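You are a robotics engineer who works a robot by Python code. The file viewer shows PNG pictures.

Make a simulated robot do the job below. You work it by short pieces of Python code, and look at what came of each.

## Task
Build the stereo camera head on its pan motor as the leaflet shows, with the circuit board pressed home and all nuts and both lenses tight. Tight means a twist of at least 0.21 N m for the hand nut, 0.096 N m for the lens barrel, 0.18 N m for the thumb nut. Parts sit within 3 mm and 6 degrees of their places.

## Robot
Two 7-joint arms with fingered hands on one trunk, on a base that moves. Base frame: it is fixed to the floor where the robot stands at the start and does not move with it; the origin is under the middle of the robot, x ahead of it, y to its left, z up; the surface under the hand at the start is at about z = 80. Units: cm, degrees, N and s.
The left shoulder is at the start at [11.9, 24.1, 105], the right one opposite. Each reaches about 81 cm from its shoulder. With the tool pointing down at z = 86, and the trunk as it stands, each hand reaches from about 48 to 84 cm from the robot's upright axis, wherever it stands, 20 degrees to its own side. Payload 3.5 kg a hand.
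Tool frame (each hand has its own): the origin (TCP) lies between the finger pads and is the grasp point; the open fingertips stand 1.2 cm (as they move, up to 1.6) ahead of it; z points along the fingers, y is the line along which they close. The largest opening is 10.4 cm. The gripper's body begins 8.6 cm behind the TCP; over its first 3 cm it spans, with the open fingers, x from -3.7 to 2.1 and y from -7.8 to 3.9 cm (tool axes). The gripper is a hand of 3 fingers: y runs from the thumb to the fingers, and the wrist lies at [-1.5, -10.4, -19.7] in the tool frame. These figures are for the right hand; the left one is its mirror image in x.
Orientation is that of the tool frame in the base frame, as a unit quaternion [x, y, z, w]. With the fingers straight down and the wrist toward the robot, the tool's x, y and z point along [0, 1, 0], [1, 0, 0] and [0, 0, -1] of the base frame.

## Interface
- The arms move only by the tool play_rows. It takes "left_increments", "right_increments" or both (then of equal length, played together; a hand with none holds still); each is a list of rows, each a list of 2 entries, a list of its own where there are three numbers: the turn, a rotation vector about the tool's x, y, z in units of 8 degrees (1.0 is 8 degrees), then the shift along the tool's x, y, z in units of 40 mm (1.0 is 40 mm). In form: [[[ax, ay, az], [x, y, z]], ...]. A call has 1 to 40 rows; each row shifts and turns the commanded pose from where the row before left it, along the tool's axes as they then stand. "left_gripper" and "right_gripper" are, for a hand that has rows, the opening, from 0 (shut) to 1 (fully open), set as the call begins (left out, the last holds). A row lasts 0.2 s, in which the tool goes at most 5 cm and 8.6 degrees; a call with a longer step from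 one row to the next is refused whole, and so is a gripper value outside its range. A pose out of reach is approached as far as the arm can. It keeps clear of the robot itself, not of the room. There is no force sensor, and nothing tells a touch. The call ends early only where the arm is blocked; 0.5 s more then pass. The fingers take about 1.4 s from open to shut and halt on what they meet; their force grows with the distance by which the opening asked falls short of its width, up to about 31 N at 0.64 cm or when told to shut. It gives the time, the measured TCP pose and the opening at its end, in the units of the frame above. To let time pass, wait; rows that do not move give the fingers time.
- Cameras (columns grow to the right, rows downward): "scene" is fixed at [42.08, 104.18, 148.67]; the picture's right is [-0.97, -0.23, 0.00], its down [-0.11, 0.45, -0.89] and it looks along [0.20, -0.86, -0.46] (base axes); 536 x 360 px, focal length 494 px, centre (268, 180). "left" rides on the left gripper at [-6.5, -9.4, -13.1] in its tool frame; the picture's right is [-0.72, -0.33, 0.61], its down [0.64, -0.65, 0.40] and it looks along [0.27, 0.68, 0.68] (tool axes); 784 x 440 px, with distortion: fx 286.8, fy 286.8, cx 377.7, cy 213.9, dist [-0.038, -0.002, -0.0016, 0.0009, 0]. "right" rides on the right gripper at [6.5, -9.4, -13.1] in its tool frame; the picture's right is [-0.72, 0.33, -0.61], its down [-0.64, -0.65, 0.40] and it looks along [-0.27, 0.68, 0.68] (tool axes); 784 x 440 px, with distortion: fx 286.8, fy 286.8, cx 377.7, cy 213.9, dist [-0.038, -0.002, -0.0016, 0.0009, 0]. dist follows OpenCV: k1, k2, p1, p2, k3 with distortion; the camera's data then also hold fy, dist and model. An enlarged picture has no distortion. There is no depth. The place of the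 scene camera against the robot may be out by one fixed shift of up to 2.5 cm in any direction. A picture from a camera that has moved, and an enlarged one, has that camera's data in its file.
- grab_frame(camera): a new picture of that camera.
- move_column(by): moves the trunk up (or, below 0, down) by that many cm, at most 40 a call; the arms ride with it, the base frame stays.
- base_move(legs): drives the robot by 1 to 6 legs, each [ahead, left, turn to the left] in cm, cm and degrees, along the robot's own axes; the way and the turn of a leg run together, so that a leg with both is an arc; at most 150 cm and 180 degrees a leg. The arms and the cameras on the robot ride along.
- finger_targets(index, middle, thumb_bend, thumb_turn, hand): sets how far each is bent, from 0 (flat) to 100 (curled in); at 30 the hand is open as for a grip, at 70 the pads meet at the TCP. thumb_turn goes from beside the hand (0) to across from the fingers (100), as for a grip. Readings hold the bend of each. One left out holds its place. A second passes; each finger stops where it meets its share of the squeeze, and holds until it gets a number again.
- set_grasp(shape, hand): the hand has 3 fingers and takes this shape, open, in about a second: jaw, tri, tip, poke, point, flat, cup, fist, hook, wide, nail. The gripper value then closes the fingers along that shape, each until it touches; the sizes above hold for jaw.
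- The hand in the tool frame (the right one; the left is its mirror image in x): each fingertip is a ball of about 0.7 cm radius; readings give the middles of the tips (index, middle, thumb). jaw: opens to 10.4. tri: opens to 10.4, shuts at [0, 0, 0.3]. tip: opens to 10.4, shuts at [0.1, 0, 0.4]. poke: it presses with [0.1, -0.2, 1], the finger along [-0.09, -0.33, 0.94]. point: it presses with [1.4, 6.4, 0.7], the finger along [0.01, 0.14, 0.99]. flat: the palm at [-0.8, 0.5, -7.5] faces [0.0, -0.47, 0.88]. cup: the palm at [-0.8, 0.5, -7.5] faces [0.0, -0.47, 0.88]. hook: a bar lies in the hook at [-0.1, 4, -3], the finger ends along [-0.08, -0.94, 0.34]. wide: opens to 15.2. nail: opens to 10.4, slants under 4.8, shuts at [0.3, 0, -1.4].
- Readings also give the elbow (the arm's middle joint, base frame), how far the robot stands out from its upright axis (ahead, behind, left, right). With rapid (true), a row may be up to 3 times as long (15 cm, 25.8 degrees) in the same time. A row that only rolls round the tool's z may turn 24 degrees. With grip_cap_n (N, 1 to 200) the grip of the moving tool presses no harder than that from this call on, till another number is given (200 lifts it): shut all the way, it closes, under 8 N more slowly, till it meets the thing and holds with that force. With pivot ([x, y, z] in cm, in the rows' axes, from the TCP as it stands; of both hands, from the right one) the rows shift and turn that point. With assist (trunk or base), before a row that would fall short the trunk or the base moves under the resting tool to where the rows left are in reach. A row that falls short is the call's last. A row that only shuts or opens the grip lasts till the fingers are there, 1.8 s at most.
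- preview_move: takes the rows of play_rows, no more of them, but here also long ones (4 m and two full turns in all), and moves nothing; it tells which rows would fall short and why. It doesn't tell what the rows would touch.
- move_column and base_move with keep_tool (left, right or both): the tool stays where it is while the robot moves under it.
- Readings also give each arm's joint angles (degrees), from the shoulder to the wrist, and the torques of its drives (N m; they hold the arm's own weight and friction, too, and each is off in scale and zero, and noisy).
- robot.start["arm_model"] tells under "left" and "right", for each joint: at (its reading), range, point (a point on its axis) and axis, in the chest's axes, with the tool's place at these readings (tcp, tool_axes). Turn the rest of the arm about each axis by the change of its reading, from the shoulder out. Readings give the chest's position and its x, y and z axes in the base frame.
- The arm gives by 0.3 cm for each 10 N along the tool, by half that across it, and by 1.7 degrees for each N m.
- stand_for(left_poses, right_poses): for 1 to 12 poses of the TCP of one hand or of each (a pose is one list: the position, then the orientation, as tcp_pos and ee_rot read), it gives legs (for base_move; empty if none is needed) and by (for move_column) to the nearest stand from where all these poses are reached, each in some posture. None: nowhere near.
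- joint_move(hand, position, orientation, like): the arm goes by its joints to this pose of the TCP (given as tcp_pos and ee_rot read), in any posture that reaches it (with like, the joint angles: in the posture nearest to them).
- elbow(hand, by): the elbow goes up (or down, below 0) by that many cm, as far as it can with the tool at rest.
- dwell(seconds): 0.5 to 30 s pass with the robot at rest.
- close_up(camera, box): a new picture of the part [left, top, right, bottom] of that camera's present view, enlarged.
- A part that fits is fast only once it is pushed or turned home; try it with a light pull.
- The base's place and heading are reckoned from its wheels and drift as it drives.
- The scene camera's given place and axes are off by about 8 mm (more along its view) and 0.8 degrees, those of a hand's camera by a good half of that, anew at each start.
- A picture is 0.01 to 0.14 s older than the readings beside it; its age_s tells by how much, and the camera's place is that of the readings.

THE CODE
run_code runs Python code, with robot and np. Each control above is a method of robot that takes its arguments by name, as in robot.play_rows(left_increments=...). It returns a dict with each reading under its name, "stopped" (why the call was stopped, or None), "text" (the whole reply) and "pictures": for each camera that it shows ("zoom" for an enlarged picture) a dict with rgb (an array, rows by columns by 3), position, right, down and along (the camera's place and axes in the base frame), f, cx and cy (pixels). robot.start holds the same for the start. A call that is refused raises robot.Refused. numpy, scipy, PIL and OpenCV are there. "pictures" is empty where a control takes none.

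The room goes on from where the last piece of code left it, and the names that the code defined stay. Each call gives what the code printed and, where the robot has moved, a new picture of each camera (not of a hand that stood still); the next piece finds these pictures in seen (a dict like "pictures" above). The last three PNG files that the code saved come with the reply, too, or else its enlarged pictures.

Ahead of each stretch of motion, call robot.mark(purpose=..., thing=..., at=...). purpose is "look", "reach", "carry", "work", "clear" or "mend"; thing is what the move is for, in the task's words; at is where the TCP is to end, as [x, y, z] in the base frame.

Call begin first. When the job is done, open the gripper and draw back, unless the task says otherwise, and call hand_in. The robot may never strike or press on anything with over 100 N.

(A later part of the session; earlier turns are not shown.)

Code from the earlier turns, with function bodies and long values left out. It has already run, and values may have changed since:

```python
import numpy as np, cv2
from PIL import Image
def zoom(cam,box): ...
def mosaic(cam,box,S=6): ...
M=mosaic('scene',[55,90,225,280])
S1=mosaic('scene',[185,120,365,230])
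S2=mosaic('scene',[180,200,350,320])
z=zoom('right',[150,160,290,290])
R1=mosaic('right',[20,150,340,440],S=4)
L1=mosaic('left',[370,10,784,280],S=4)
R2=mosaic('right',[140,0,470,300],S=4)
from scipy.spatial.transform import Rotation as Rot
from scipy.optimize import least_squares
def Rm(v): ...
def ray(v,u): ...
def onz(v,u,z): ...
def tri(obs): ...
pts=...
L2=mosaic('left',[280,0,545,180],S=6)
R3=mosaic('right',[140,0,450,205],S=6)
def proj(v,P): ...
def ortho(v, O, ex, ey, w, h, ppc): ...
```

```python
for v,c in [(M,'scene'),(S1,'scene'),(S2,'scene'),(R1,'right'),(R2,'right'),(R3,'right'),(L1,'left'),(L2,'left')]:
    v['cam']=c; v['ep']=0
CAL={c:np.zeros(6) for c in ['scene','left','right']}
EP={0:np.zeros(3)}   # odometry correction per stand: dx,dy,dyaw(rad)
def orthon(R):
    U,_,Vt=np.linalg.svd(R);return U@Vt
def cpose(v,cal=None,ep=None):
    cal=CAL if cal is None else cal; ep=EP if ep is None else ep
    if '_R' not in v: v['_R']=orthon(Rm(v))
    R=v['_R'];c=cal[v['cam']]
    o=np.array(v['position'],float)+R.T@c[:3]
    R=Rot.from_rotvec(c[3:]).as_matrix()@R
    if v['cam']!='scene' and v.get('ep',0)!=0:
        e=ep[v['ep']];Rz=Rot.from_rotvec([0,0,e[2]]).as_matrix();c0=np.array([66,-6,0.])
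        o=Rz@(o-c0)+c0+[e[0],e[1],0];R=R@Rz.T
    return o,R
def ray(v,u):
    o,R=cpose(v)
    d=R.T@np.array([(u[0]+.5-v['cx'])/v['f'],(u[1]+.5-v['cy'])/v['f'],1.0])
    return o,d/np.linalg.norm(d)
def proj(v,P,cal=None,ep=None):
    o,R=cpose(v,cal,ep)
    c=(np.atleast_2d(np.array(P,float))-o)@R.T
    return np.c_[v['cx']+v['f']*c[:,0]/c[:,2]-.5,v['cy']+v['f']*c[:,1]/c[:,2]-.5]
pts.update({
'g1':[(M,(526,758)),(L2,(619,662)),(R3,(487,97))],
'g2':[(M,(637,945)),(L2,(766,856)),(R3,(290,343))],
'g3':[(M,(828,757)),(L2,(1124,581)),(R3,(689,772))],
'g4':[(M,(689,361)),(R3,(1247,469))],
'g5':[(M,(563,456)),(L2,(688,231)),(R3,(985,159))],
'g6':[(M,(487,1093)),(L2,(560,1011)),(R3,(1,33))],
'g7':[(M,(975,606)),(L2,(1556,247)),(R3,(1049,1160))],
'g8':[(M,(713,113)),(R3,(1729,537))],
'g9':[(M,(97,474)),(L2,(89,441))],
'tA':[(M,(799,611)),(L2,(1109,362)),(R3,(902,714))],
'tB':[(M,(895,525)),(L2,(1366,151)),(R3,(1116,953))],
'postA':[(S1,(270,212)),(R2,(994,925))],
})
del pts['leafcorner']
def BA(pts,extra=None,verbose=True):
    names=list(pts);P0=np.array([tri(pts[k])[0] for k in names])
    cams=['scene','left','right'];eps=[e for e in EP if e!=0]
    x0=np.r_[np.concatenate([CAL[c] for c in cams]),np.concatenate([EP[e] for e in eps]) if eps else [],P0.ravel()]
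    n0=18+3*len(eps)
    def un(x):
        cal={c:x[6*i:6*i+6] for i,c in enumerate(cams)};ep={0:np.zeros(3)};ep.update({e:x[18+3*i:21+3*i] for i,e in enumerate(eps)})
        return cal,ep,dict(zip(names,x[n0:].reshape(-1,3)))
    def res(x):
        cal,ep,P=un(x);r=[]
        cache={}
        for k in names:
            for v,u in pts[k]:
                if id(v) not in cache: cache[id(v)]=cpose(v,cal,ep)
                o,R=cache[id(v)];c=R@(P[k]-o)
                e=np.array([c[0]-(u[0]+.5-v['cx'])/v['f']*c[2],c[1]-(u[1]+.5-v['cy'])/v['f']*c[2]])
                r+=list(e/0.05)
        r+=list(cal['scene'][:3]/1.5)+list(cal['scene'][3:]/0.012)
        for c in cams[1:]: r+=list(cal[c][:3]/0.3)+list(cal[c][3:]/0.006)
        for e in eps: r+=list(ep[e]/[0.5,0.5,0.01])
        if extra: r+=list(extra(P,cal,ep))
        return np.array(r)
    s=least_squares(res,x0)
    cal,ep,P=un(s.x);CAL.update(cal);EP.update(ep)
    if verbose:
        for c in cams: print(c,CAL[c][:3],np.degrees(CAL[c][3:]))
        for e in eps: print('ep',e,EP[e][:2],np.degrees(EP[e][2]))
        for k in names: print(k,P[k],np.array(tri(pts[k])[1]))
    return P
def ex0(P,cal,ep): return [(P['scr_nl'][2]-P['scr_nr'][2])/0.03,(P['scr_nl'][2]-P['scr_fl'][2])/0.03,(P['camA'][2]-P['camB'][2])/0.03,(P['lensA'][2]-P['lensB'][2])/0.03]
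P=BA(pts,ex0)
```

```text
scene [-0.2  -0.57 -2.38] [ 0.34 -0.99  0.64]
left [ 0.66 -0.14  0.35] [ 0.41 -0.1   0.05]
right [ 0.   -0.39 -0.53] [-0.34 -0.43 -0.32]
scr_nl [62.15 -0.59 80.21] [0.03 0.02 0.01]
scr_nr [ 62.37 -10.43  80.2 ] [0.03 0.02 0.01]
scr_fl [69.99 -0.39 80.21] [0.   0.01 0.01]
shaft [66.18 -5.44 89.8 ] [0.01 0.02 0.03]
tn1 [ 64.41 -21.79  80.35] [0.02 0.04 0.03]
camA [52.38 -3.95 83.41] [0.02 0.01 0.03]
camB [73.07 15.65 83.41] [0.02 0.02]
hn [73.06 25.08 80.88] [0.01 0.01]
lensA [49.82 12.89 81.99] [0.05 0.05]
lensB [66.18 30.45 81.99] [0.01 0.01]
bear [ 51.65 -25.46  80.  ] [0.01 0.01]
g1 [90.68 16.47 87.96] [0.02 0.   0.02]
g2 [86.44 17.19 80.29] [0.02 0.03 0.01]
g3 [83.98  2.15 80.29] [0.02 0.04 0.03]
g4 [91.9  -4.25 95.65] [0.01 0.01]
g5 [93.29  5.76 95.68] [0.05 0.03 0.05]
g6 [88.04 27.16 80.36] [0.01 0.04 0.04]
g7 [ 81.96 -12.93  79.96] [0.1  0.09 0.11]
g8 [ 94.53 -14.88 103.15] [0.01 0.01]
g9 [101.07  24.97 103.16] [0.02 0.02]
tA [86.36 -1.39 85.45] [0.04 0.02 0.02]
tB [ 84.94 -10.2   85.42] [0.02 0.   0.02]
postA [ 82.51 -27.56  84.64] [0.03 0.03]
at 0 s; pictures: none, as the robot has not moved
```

```python
AM=robot.start['arm_model']
ST={k:v for k,v in robot.start.items() if k not in('pictures','arm_model')}
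def chest(st=None):
    st=ST if st is None else st
    return np.array(st['chest position'],float),orthon(np.array(st['chest axes'],float).T)
def fk(h,q,ch=None,full=False):
    m=AM[h];R=np.eye(3);t=np.zeros(3);J=[];
    for i in range(7):
        a=np.array(m['axis'][i]);a=a/np.linalg.norm(a);p=np.array(m['point'][i])
        J.append((R@p+t,R@a))
        th=np.radians(q[i]-m['at'][i]);K=np.array([[0,-a[2],a[1]],[a[2],0,-a[0]],[-a[1],a[0],0]])
        Ri=np.eye(3)+np.sin(th)*K+(1-np.cos(th))*K@K
        t=R@(p-Ri@p)+t;R=R@Ri
    cp,cR=chest() if ch is None else ch
    if '_T' not in m: m['_T']=orthon(np.array(m['tool_axes']).T)
    p=cR@(R@np.array(m['tcp'])+t)+cp;Rt=cR@R@m['_T']
    if full: return p,Rt,[(cR@a+cp,cR@b) for a,b in J]
    return p,Rt
def ik(h,p,R,q0,ch=None,it=60,center=0.0):
    lo,hi=np.array(AM[h]['range']).T;q=np.array(q0,float)
    for k in range(it):
        pp,RR,J=fk(h,q,ch,True)
        e=np.r_[p-pp,20*Rot.from_matrix(R@RR.T).as_rotvec()]
        if np.linalg.norm(e)<0.01 and (center==0 or k>25): break
        Jm=np.array([np.r_[np.cross(a,pp-o),20*a] for o,a in J]).T
        free=np.ones(7,bool)
        for _ in range(3):
            Jf=Jm*free;Ji=Jf.T@np.linalg.inv(Jf@Jf.T+1.0*np.eye(6))
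            dq=np.degrees(Ji@e)
            if center and k<it-10:
                x=(q-(lo+hi)/2)/((hi-lo)/2)
                dq+=(np.eye(7)-np.linalg.pinv(Jf)@Jf)@(-center*x**5*free)*free
            bad=((q<=lo+1e-6)&(dq<0))|((q>=hi-1e-6)&(dq>0))
            if not bad.any(): break
            free&=~bad
        dq*=min(1,20/max(1e-9,np.abs(dq).max()));q=np.clip(q+dq,lo,hi)
    pp,RR=fk(h,q,ch)
    return q,np.linalg.norm(np.r_[p-pp,20*Rot.from_matrix(R@RR.T).as_rotvec()])
for h in['left','right']:
    p,R,J=fk(h,ST[h+'_joint angles'],full=True);print(p,R,[ (R.T@(o-p)).round(1) for o,a in J],R.T@J[6][1])
RD=np.array([[0,1,0],[1,0,0],[0,0,-1.]]).T
def Rz(a): return Rot.from_euler('z',a,degrees=True).as_matrix()
def Ry(a): return Rot.from_euler('y',a,degrees=True).as_matrix()
def Rx(a): return Rot.from_euler('x',a,degrees=True).as_matrix()
def down(yaw): return Rz(yaw)@RD
def Q(R): return Rot.from_matrix(R).as_quat().tolist()
def pose(p,R): return [float(x) for x in p]+Q(R)
for nm,ps in dict(bear=[pose([51.6,-25.5,80.5],down(0)),pose([66,-5.4,87],down(0))],ch=[pose([90,-32,82],down(0))],ch2=[pose([90,-32,82],down(45)),pose([66,-5.4,88],down(-45))],ch3=[pose([90,-32,82],down(90)),pose([66,-5.4,88],down(0))]).items():
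    print(nm,robot.stand_for(right_poses=ps))
```

```text
[ 43.51  21.82 109.47] [[-0.  1. -0.]
 [ 1.  0. -0.]
 [-0. -0. -1.]] [array([ -4.4, -31.7,   4.5]), array([  2.3, -31.7,   4.5]), array([  9.3, -26.2,   2.8]), array([ 24.2, -12.3,  -3.4]), array([ 17.6, -10.3,  -9.8]), array([  1.5, -10.4, -19.7]), array([  1.5,  -7.1, -15.3])] [-0.  -0.6 -0.8]
[ 55.89 -15.98 107.47] [[-0.  1. -0.]
 [ 1.  0. -0.]
 [-0. -0. -1.]] [array([ -1.3, -44.1,   2.5]), array([ -8. , -44.1,   2.5]), array([-12.6, -36.3,   1.9]), array([-21.4, -17.2,  -1.2]), array([-15.7, -13.2,  -7.5]), array([ -1.5, -10.4, -19.7]), array([ -1.5,  -7.1, -15.3])] [0.  0.6 0.8]
bear {'stopped': None, 'text': 'legs: []\nby: 0.0', 'legs': [], 'by': 0.0, 'pictures': {}}
ch {'stopped': None, 'text': 'legs: [[22.5, 0.0, 0.0]]\nby: 0.0', 'legs': [[22.5, 0.0, 0.0]], 'by': 0.0, 'pictures': {}}
ch2 {'stopped': None, 'text': 'legs: [[22.5, -7.5, 0.0], [0.0, 0.0, 15.0]]\nby: 0.0', 'legs': [[22.5, -7.5, 0.0], [0.0, 0.0, 15.0]], 'by': 0.0, 'pictures': {}}
ch3 {'stopped': None, 'text': 'legs: [[22.5, -22.5, 0.0], [0.0, 0.0, 30.0]]\nby: 0.0', 'legs': [[22.5, -22.5, 0.0], [0.0, 0.0, 30.0]], 'by': 0.0, 'pictures': {}}
at 0 s; pictures: scene
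```

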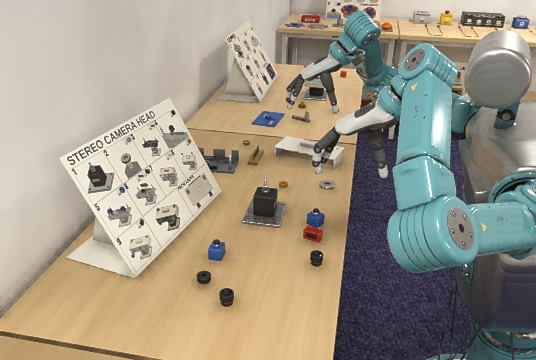

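```python
S3=mosaic('scene',[300,0,536,360],S=3);S3.update(cam='scene',ep=0)
Image.fromarray(S3['rgb']).save('s3.png')
L3=mosaic('left',[330,200,784,440],S=3);L3.update(cam='left',ep=0)
Image.fromarray(L3['rgb']).save('l3.png')
R4=mosaic('right',[330,280,600,440],S=4);R4.update(cam='right',ep=0)
Image.fromarray(R4['rgb']).save('r4.png')
zt=79.4
print('table edge',onz(S1,(1025,145),zt),onz(S1,(972,658),zt),onz(S2,(943,718),zt))
```

```text
table edge [ 45.21 -58.62  79.4 ] [43.92 -2.76 79.4 ] [43.25 30.3  79.4 ]
at 0 s; pictures: s3.png, l3.png, r4.png
```

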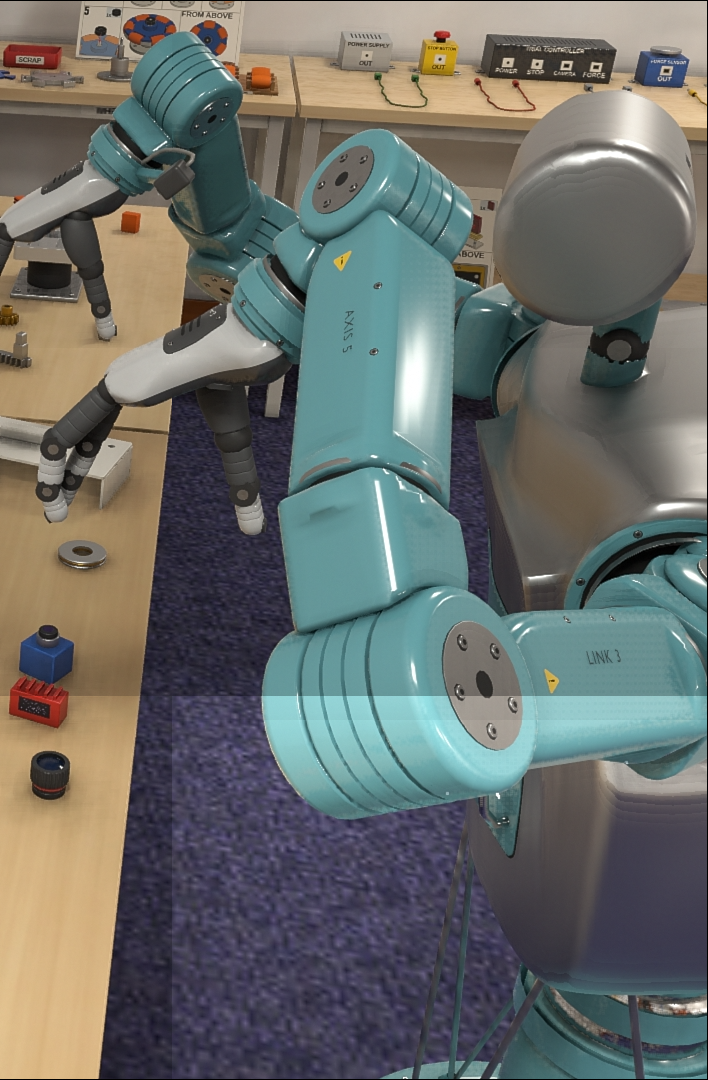

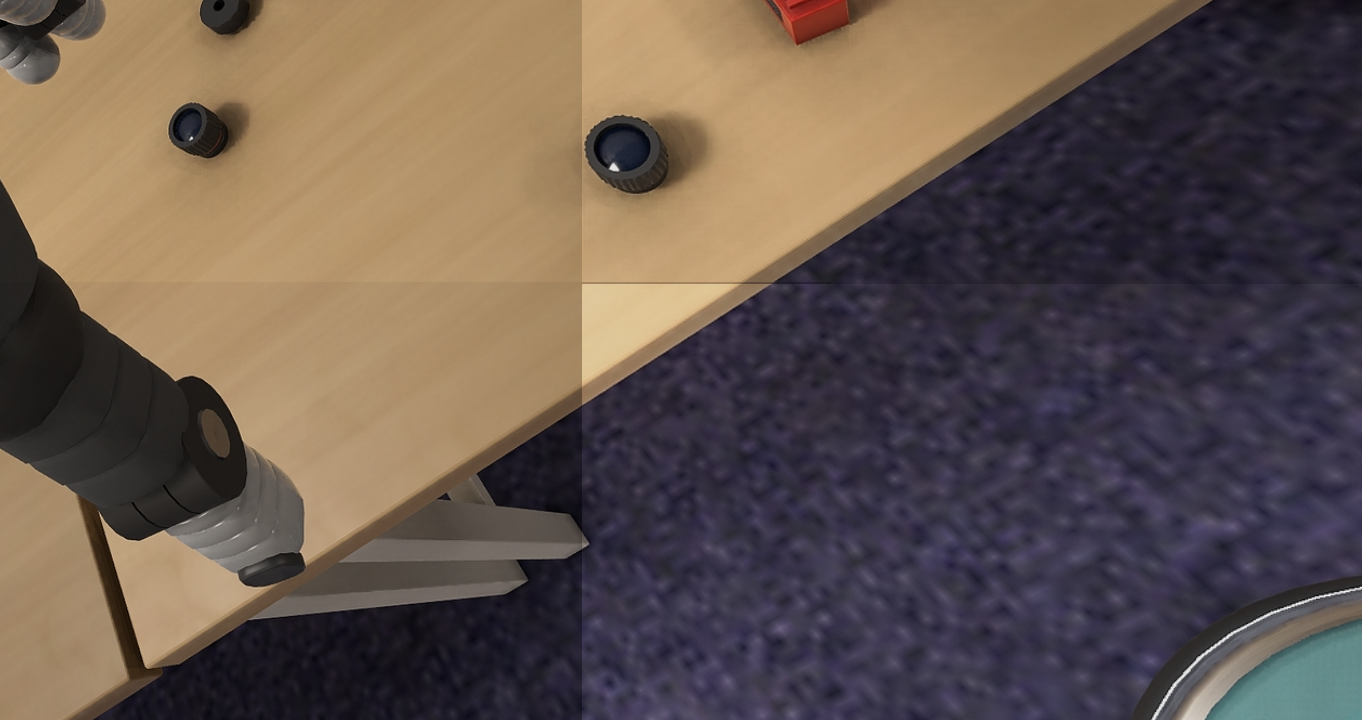

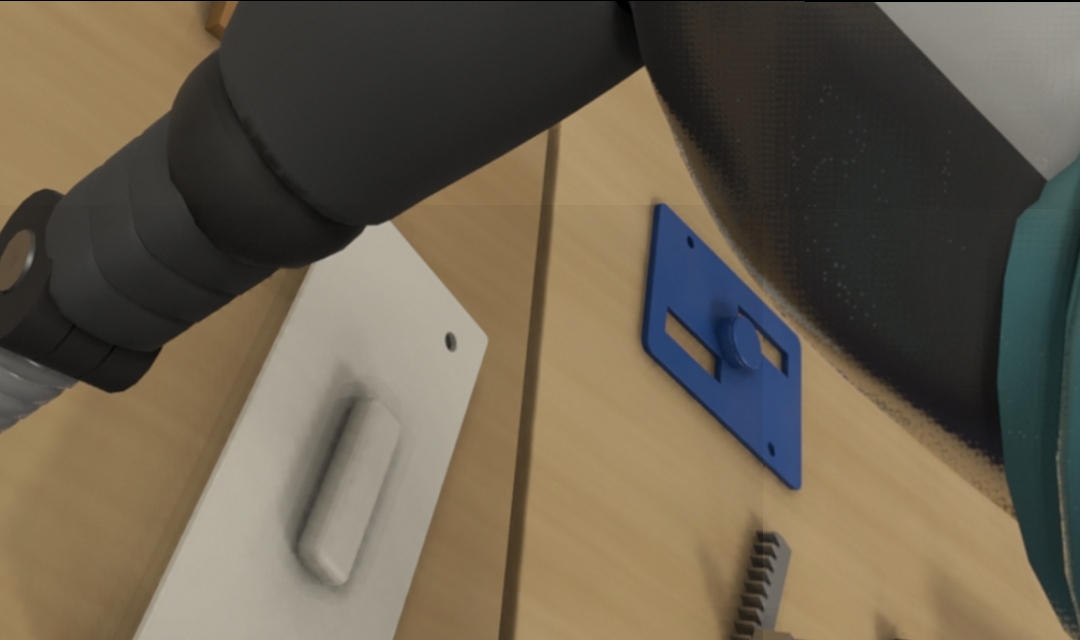

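```python
T={
'camA_t1':[(S2,(762,88)),(R1,(452,523)),(L1,(1009,530))],
'camA_t2':[(S2,(826,110)),(R1,(273,590)),(L1,(1054,615))],
'camA_t3':[(S2,(867,86)),(R1,(326,702)),(L1,(1189,577))],
'camA_t4':[(R1,(503,622)),(L1,(1141,491))],
'camA_b2':[(S2,(823,166)),(L1,(1055,663))],
'camA_b3':[(S2,(864,141)),(R1,(333,717)),(L1,(1185,630))],
'pr_t1':[(S2,(741,180)),(L1,(819,686))],
'pr_t2':[(S2,(841,202)),(L1,(895,785))],
'pr_t3':[(S2,(857,181)),(L1,(970,757))],
'pr_t4':[(R1,(240,434)),(L1,(885,656))],
'pr_b2':[(S2,(836,254)),(L1,(903,818))],
'pl_nl':[(S1,(568,637)),(R1,(526,297)),(L1,(760,549))],
'pl_nr':[(S1,(611,496)),(R1,(862,515)),(L1,(1061,306))],
'pl_fl':[(S1,(343,612)),(R1,(751,112)),(L1,(584,441))],
'mot_nl':[(S1,(534,471)),(R1,(719,232)),(L1,(761,350))],
'mot_nr':[(S1,(554,414)),(R1,(870,340)),(L1,(900,234))],
'mot_fl':[(S1,(411,459)),(R1,(833,130)),(L1,(652,303))],
'cov_hA':[(S1,(624,114)),(R4,(451,341))],
'cov_cA':[(S1,(612,98)),(R4,(488,337))],
'cov_cB':[(S1,(540,159)),(R4,(385,215))],
'ch_c':[(S1,(292,311)),(R2,(899,962))],
}
for k,o in T.items():
    p,e=tri(o);print(k,p,np.array(e))
zc=tri(T['cov_hA'])[0][2]
for k,u in dict(hB=(913,172),cC=(954,166),cD=(897,235)).items(): print(k,onz(S1,u,zc))
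print('postB',onz(R2,(1060,702),84.64),onz(R3,(1594,1049),84.64))
print('chcornerB',onz(R2,(993,712),tri(T['ch_c'])[0][2]))
print('wall',onz(S1,(322,243),tri(T['ch_c'])[0][2]))
print('tn2',onz(S1,(369,129),80.35))
print('pcb',onz(S1,(377,268),79.4),onz(S1,(433,273),79.4),onz(S1,(471,196),79.4))
```

```text
camA_t1 [54.63 -3.38 81.99] [0.07 0.01 0.08]
camA_t2 [51.54 -1.84 82.21] [0.06 0.06 0.02]
camA_t3 [50.15 -4.51 82.08] [0.04 0.04 0.06]
camA_t4 [53.23 -6.08 82.04] [0.07 0.07]
camA_b2 [51.51 -1.8  79.39] [0.02 0.02]
camA_b3 [50.12 -4.55 79.2 ] [0.05 0.06 0.01]
pr_t1 [54.42  3.5  81.66] [0.02 0.02]
pr_t2 [50.14  4.59 82.  ] [0.03 0.03]
pr_t3 [49.67  2.63 81.8 ] [0.01 0.01]
pr_t4 [53.96  1.56 81.6 ] [0.01 0.01]
pr_b2 [50.17  4.57 79.4 ] [0.02 0.02]
pl_nl [61.12  0.37 79.8 ] [0.12 0.06 0.07]
pl_nr [ 61.37 -11.55  79.89] [0.01 0.02 0.03]
pl_fl [71.03  0.61 79.65] [0.08 0.04 0.07]
mot_nl [63.48 -2.91 85.91] [0.15 0.09 0.07]
mot_nr [63.58 -8.1  85.86] [0.06 0.06 0.05]
mot_fl [68.8  -2.76 85.73] [0.01 0.03 0.04]
cov_hA [ 67.71 -48.38  83.2 ] [0.06 0.06]
cov_cA [ 68.86 -50.5   83.25] [0.14 0.14]
cov_cB [ 71.78 -44.65  81.53] [0.05 0.05]
ch_c [ 80.94 -25.93  79.91] [0.01 0.01]
hB [ 50.8  -44.48  83.2 ]
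cC [ 48.67 -45.88  83.2 ]
cD [ 50.84 -36.2   83.2 ]
postB [ 99.35 -25.9   84.64] [ 99.72 -25.97  84.64]
chcornerB [100.56 -24.29  79.91]
wall [ 81.63 -34.17  79.91]
tn2 [ 82.84 -48.79  80.35]
pcb [ 78.22 -32.95  79.4 ] [ 75.16 -33.12  79.4 ] [ 75.4  -43.23  79.4 ]
at 0 s; pictures: none, as the robot has not moved
```

```python
import time
def ch_at(bx=0,by=0,yaw=0,dz=0,pitch=16.14):
    L=36.4;a=np.radians(pitch)
    R=Rz(yaw)@Ry(pitch)
    return np.array([bx-0.24,by,70.64+dz])+R@np.array([0,0,L]),R
def sweep(h,p,fR,ch,angs,a0=0):
    q0,e=ik(h,np.array(p,float),fR(a0),ST[h+'_joint angles'],ch,center=3)
    if e>0.2: return None
    out=[]
    for s in(-1,1):
        q=q0;a=a0
        while abs(a-a0)<angs:
            q2,e=ik(h,np.array(p,float),fR(a+10*s),q,ch,it=25,center=2)
            if e>0.2: break
            q=q2;a+=10*s
        out.append(a)
    return out,q0.round(0)
t=time.time()
for bx in(0,8,16):
  for dz in(0,12):
    ch=ch_at(bx,0,0,dz)
    print(bx,dz,'R mot',sweep('right',[66,-5.4,90],down,ch,250,20),'L mot',sweep('left',[66,-5.4,90],down,ch,250,-20))
    print('     chassis',sweep('right',[90,-30,82],down,ch,200,-10))
print(time.time()-t)
```

```text
0 0 R mot ([-70, 100], array([ 95.,  19., -65.,  83.,  54., -81.,  37.])) L mot ([-80, 40], array([105.,   3., -78.,  68.,  58., -74.,  45.]))
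     chassis None
0 12 R mot ([-70, 90], array([ 82.,  20., -68.,  82.,  44., -70.,  38.])) L mot ([-80, 40], array([ 92.,   3., -82.,  67.,  48., -64.,  48.]))
     chassis None
8 0 R mot ([-120, 150], array([ 94.,  26., -66., 106.,  54., -88.,  51.])) L mot ([-120, 60], array([106.,  10., -81.,  92.,  57., -81.,  62.]))
     chassis None
8 12 R mot ([-120, 150], array([ 79.,  27., -70., 105.,  39., -78.,  51.])) L mot ([-120, 60], array([ 92.,  10., -86.,  91.,  43., -74.,  64.]))
     chassis None
16 0 R mot ([-120, 230], array([ 96.,  30., -69., 124.,  56., -94.,  65.])) L mot ([-180, 90], array([109.,  12., -84., 110.,  59., -87.,  78.]))
     chassis ([-70, 40], array([ 87.,  34., -59.,  65.,  46., -70.,  36.]))
16 12 R mot ([-110, 240], array([ 77.,  31., -74., 123.,  36., -86.,  63.])) L mot ([-180, 90], array([ 93.,  12., -91., 109.,  40., -83.,  79.]))
     chassis ([-60, 30], array([ 77.,  29., -61.,  55.,  41., -55.,  37.]))
6.518380403518677
at 0 s; pictures: none, as the robot has not moved
```

```python
from scipy.spatial.transform import Slerp
from scipy.interpolate import CubicSpline, PchipInterpolator
EPOCH=0
def upd(r):
    global ST
    ST.update({k:v for k,v in r.items() if k not in('pictures',)})
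    return r
def cur(h): return np.array(ST[h+'_tcp_pos'],float),Rot.from_quat(ST[h+'_ee_rot']).as_matrix()
CMD={h:cur(h) for h in('left','right')}
def sync(h): CMD[h]=cur(h)
def path(p0,R0,wps,v=4.0,w=7.5,rnd=3.0,nmin=2,ease=True):
    # poses along waypoints, corners rounded, eased at both ends
    Ps=[np.array(p0,float)]+[np.array(a,float) for a,b in wps];Rs=[R0]
    for a,b in wps: Rs.append(Rs[-1] if b is None else b)
    seg=[max(np.linalg.norm(Ps[i+1]-Ps[i])/v,np.degrees(np.linalg.norm(Rot.from_matrix(Rs[i+1]@Rs[i].T).as_rotvec()))/w,1e-3) for i in range(len(wps))]
    s=np.r_[0,np.cumsum(seg)];sl=Slerp(s,Rot.from_matrix(np.array(Rs)));Ps=np.array(Ps)
    def pos(t):
        p=np.array([np.interp(t,s,Ps[:,j]) for j in range(3)])
        for i in range(1,len(s)-1):
            d=min(rnd/v,seg[i-1]/2,seg[i]/2)
            if d>0 and abs(t-s[i])<d:
                va=(Ps[i]-Ps[i-1])/seg[i-1];vb=(Ps[i+1]-Ps[i])/seg[i]
                p=Ps[i]+va*(t-s[i])+(vb-va)*(t-s[i]+d)**2/(4*d)
        return p
    L=s[-1]
    for n in range(nmin,400):
        k=np.arange(n)+1.0
        wt=np.minimum(1,np.minimum(k,n+1-k)/2.5) if ease else np.ones(n)
        if L*wt.max()/wt.sum()<=1.0001: break
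    ts=np.minimum(np.cumsum(wt)/wt.sum()*L,L)
    return [(pos(t),sl(t).as_matrix()) for t in ts]
def rows_of(p,R,poses):
    rows=[]
    for p2,R2_ in poses:
        rows.append([(np.degrees(Rot.from_matrix(R.T@R2_).as_rotvec())/8).tolist(),(R.T@(p2-p)/4).tolist()]);p,R=p2,R2_
    return rows
ZR=[[0,0,0],[0,0,0]]
def report(h):
    p,R=cur(h);c,Rc=CMD[h]
    print(h,'t',ST['time'],'tcp',p,'meas-cmd',p-c,np.degrees(Rot.from_matrix(R@Rc.T).as_rotvec()),'gap',ST[h+'_finger_gap'],'q',np.round(ST[h+'_joint angles']),'stopped',ST.get('stopped'))
def play(plans,grip={},quiet=False,**kw):
    n=max(len(v) for v in plans.values());rows={}
    for h,ps in plans.items():
        rr=rows_of(*CMD[h],ps);rows[h]=rr+[ZR]*(n-len(rr))
    for i in range(0,n,40):
        a={h+'_increments':rr[i:i+40] for h,rr in rows.items()}
        if i==0: a.update({h+'_gripper':float(np.clip(g/10.4,0,1)) for h,g in grip.items() if g is not None})
        r=upd(robot.play_rows(**a,**kw))
        if r['stopped']:
            print('STOPPED',r['text'][:600])
            for h in plans: sync(h)
            break
        for h,ps in plans.items(): CMD[h]=ps[min(i+39,len(ps)-1)]
    if not quiet:
        for h in plans: report(h)
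    return r
def plan(h,wps,**k): return path(*CMD[h],wps,**k)
def go(h,wps,g=None,v=4.0,w=7.5,rnd=3.0,nmin=2,ease=True,**kw): return play({h:plan(h,wps,v=v,w=w,rnd=rnd,nmin=nmin,ease=ease)},{h:g},**kw)
def grip(h,g,**kw): return play({h:[CMD[h]]},{h:g},**kw)
def prev(h,wps,**k):
    r=robot.preview_move(**{h+'_increments':rows_of(*CMD[h],plan(h,wps,**k))});print(r['text']);return r
def tips(h):
    p,R=cur(h);return np.array(ST[h+'_fingertips'])@R.T+p
def frame(cam):
    v=robot.grab_frame(camera=cam)['pictures'][cam];v.update(cam=cam,ep=EPOCH);return v
def look(cam,Pt,size=10,name=None):
    v=frame(cam);o,R=cpose(v);c=R@(np.array(Pt,float)-o);x,y=c[:2]/c[2]
    W,H=(536,360) if cam=='scene' else (784,440)
    r2=x*x+y*y;k=1 if cam=='scene' else 1-0.038*r2-0.002*r2*r2
    u,w_=v['cx']+v['f']*x*k,v['cy']+v['f']*y*k
    hh=max(H/12,min(H/2,size/2*v['f']/c[2]));ww=hh*W/H
    u=np.clip(u,ww,W-ww);w_=np.clip(w_,hh,H-hh)
    z=zoom(cam,[u-ww,w_-hh,u+ww,w_+hh]);z.update(cam=cam,ep=EPOCH)
    if cam!='scene': z['tool']=cur(cam);z['tips']=np.array(ST[cam+'_fingertips'])
    if name: Image.fromarray(z['rgb']).save(name+'.png')
    return z
robot.mark(purpose='reach',thing='thrust bearing',at=[51.65,-25.5,81.0])
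r=go('right',[([51.65,-25.5,88],down(-25))],g=6.6)
print(r['text'])
```

```text
right t 2.1 tcp [ 51.52 -25.49  88.09] meas-cmd [-0.13  0.01  0.09] [-0.39 -0.25 -0.07] gap 6.56 q [ 101.   57.  -78.  130.   55. -101.   92.] stopped None
time: 2.1
left_tcp_pos: [43.68, 21.74, 109.54]
left_ee_rot: [0.707, 0.707, 0.0, 0.0]
left_finger_gap: 10.34
left_shape: jaw
left_bend: [30.0, 30.0, 30.0, 97.0]
left_fingertips: [[-0.6, 5.8, 0.34], [1.13, 5.77, 0.37], [-0.04, -5.91, 0.19]]
left_joint angles: [123.4, 50.7, -52.2, 124.4, 92.0, -115.2, 70.1]
left_joint torques: [7.96, -1.33, 4.05, -2.04, -0.6, 0.25, -0.01]
left_elbow: [31.47, 45.98, 113.08]
right_tcp_pos: [51.52, -25.49, 88.09]
right_ee_rot: [0.844, 0.537, 0.0, 0.004]
right_finger_gap: 6.56
right_shape: jaw
right_bend: [45.0, 45.0, 46.0, 100.0]
right_fingertips: [[0.61, 3.94, 0.4], [-1.08, 3.95, 0.4], [-0.08, -4.16, 0.36]]
right_joint angles: [101.2, 57.3, -78.2, 130.3, 55.2, -100.9, 91.6]
right_joint torques: [9.78, 2.56, 5.32, 0.53, -0.51, 0.18, 0.08]
right_elbow: [30.6, -47.86, 103.85]
right joints allow a turn about the tool's z of: [90.0, -240.0]
trunk travel left (down, up): [-15.0, 60.4]
robot x, y, heading: [-0.24, -0.05, -0.0]
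stands out: [57.9, 24.0, 53.2, 54.4]
chest position: [9.91, 0.04, 105.56]
chest axes: [[0.9604, 0.0, -0.2785], [0.0, 1.0, -0.0001], [0.2785, 0.0001, 0.9604]]
at 2 s; pictures: scene, right
```

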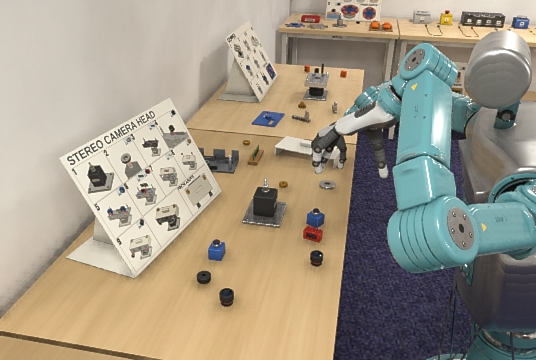

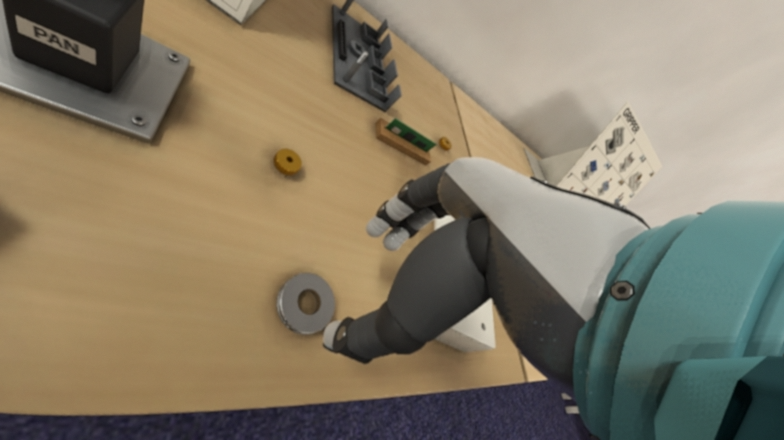

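```python
def mos(cam,box,S,name=None):
    v=mosaic(cam,box,S);v.update(cam=cam,ep=EPOCH)
    if cam!='scene': v['tool']=cur(cam);v['tips']=np.array(ST[cam+'_fingertips'])
    if name: Image.fromarray(v['rgb']).save(name+'.png')
    return v
A1=mos('right',[310,0,470,175],6,'a1')
A2=mos('right',[255,135,510,365],5,'a2')
A3=mos('right',[0,0,280,150],4,'a3')
```

```text
at 2 s; pictures: a1.png, a2.png, a3.png
```

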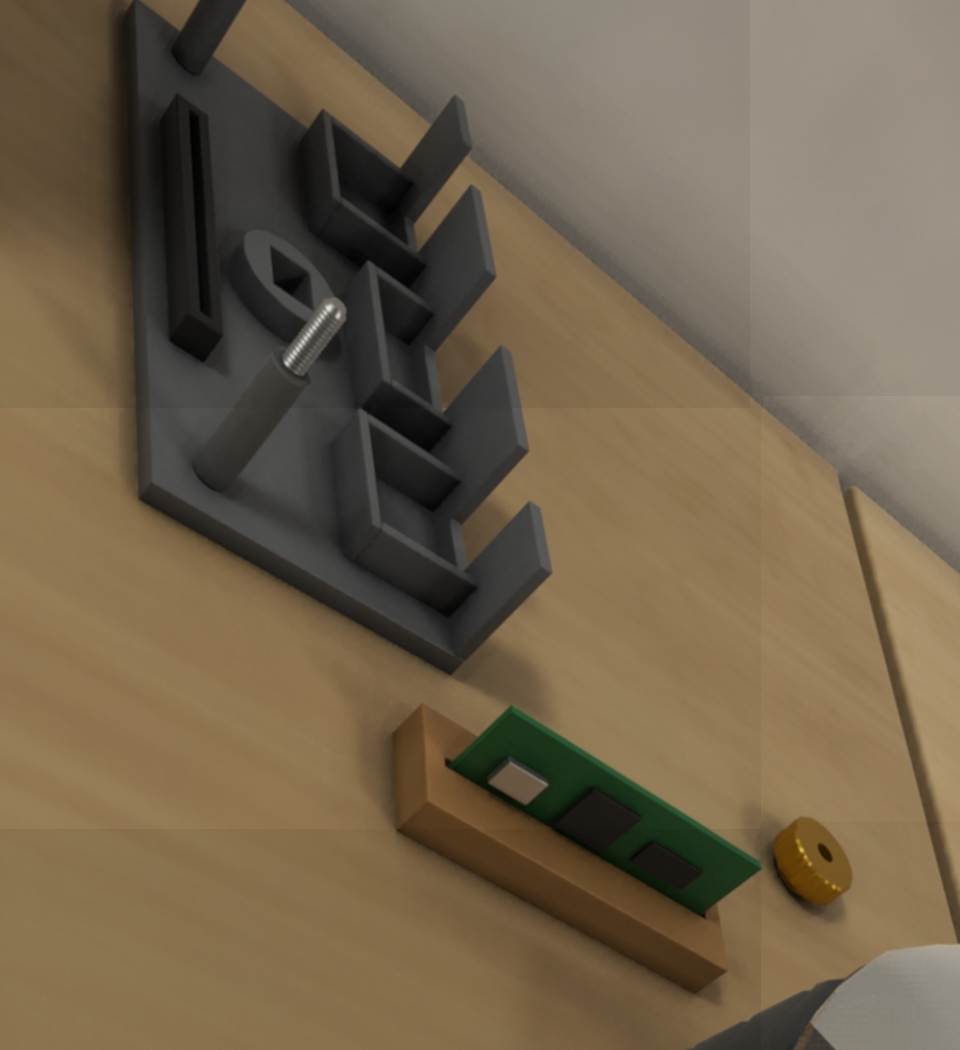

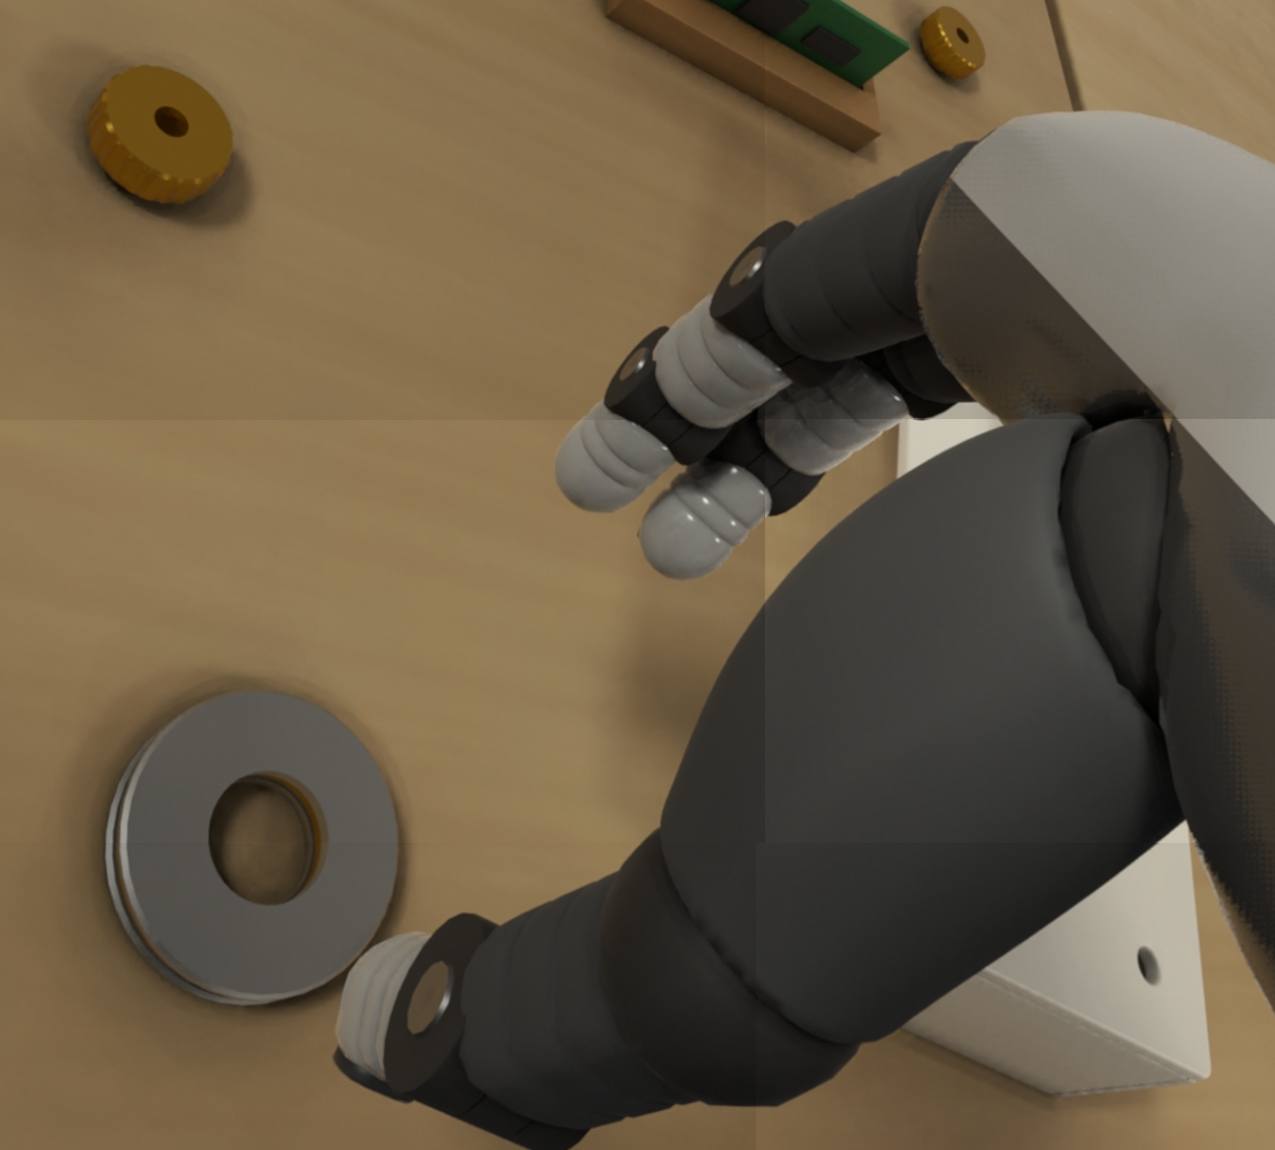

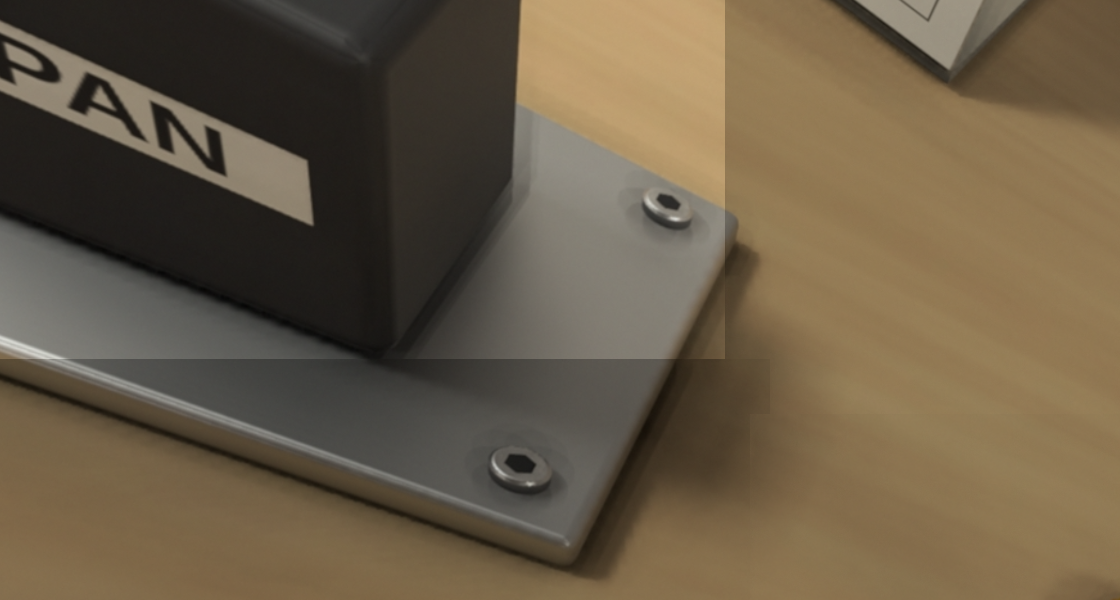

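```python
B1=look('scene',[51.6,-25.5,85],12)
def draw(v,marks=(),name='ov',lines=(),scale=1,crop=None):
    im=v['rgb'].copy()
    if scale!=1: im=cv2.resize(im,None,fx=scale,fy=scale,interpolation=cv2.INTER_CUBIC)
    f=lambda P:(proj(v,P)+.5)*scale-.5
    for m in marks:
        for u in f(m): cv2.drawMarker(im,(int(round(u[0])),int(round(u[1]))),(255,0,0),cv2.MARKER_CROSS,9,1)
    cols=[(0,255,0),(255,0,255),(0,255,255),(255,255,0),(255,80,0)]
    for i,l in enumerate(lines):
        cv2.polylines(im,[np.round(f(l)*16).astype(np.int32)],False,cols[i%5],1,cv2.LINE_AA,4)
    if crop: im=im[crop[1]:crop[3],crop[0]:crop[2]]
    if name: Image.fromarray(im).save(name+'.png')
    return im
def circ(c,r,n=(0,0,1),N=48):
    n=np.array(n,float);n/=np.linalg.norm(n);a=np.cross(n,[1,0,0] if abs(n[0])<.9 else [0,1,0]);a/=np.linalg.norm(a);b=np.cross(n,a)
    t=np.linspace(0,2*np.pi,N+1);return np.array(c)+r*(np.outer(np.cos(t),a)+np.outer(np.sin(t),b))
def balls(v,T,r=0.7): return [circ(t,r,t-cpose(v)[0]) for t in T]
draw(B1,[tips('right')],'b1',balls(B1,tips('right')),scale=2)
draw(A2,[tips('right')],'a2',balls(A2,tips('right')))
print(proj(A2,tips('right')),proj(B1,tips('right')))
```

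```text
[[ 622.11  465.07]
 [ 706.73  537.88]
 [ 425.1  1043.71]] [[198.13 112.16]
 [216.33 100.76]
 [348.3  153.99]]
at 2 s; pictures: b1.png, a2.png
```

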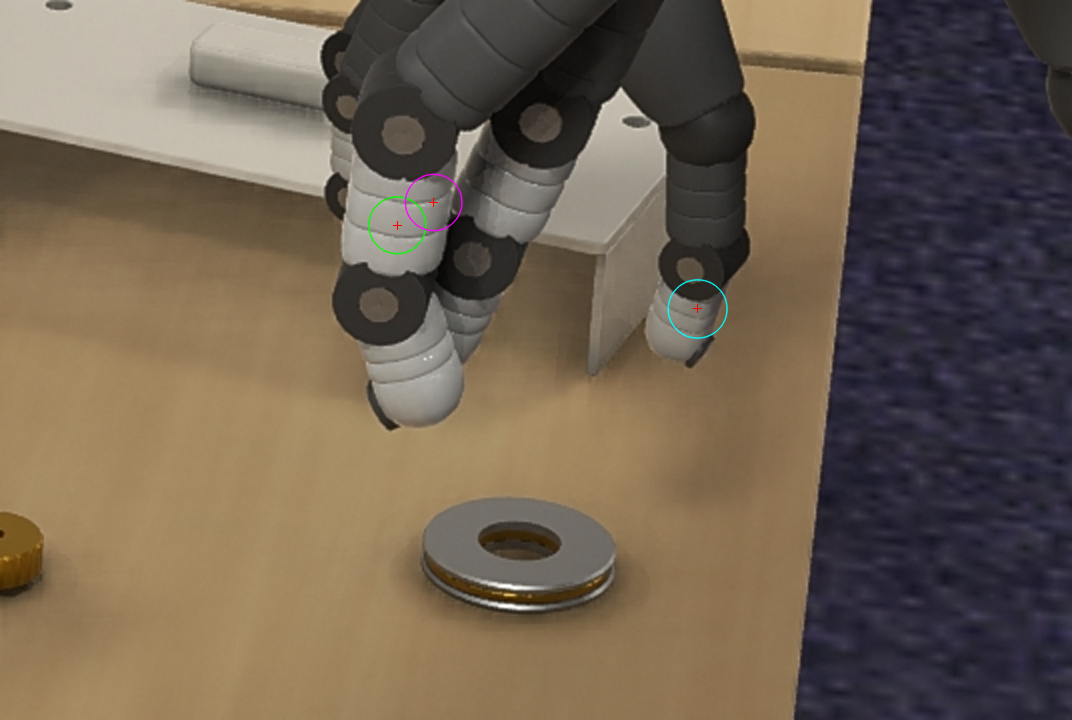

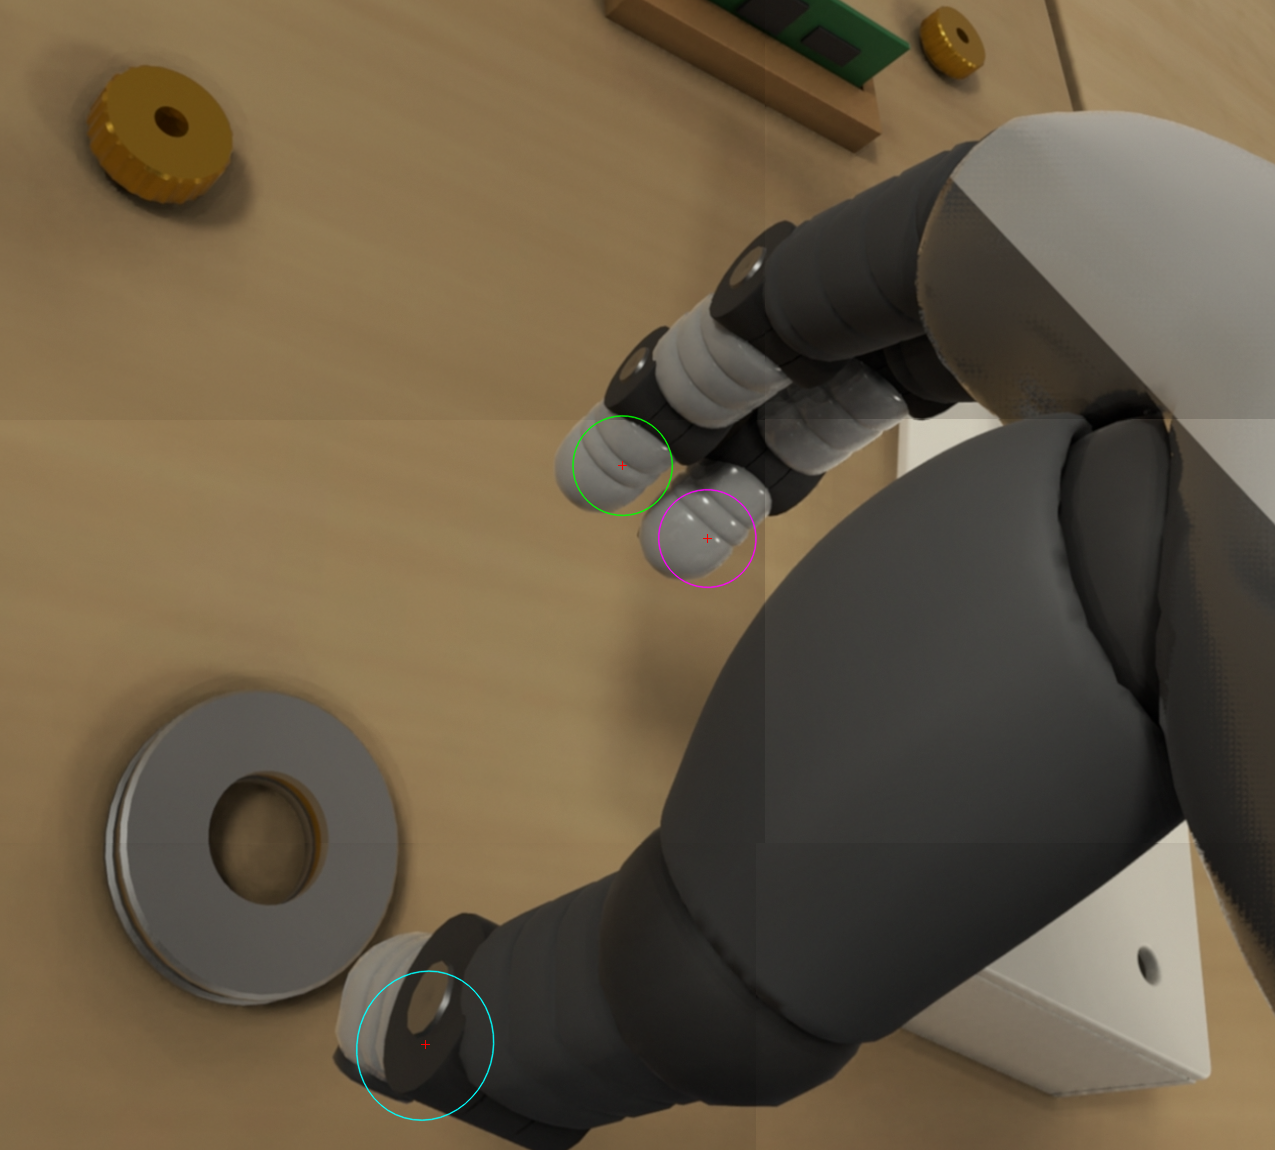

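```python
B2=look('scene',tips('left')[2],8); LT=look('left',tips('left')[0],6)
ims=[cv2.resize(B2['rgb'],(660,443)),LT['rgb']]
Image.fromarray(B2['rgb']).save('b2.png');Image.fromarray(LT['rgb']).save('lt.png')
print(proj(B2,tips('left')),proj(LT,tips('left')))
LT2=look('left',tips('left')[2],5,'lt2');print(proj(LT2,tips('left')))
```

```text
[[-109.48  133.96]
 [-115.41  158.5 ]
 [ 267.5   179.65]] [[ 392.87  221.11]
 [ 308.62  303.46]
 [ 707.93 1127.07]]
[[ 165.98 -427.65]
 [ 106.48 -369.49]
 [ 388.49  212.18]]
at 2 s; pictures: b2.png, lt.png, lt2.png
```

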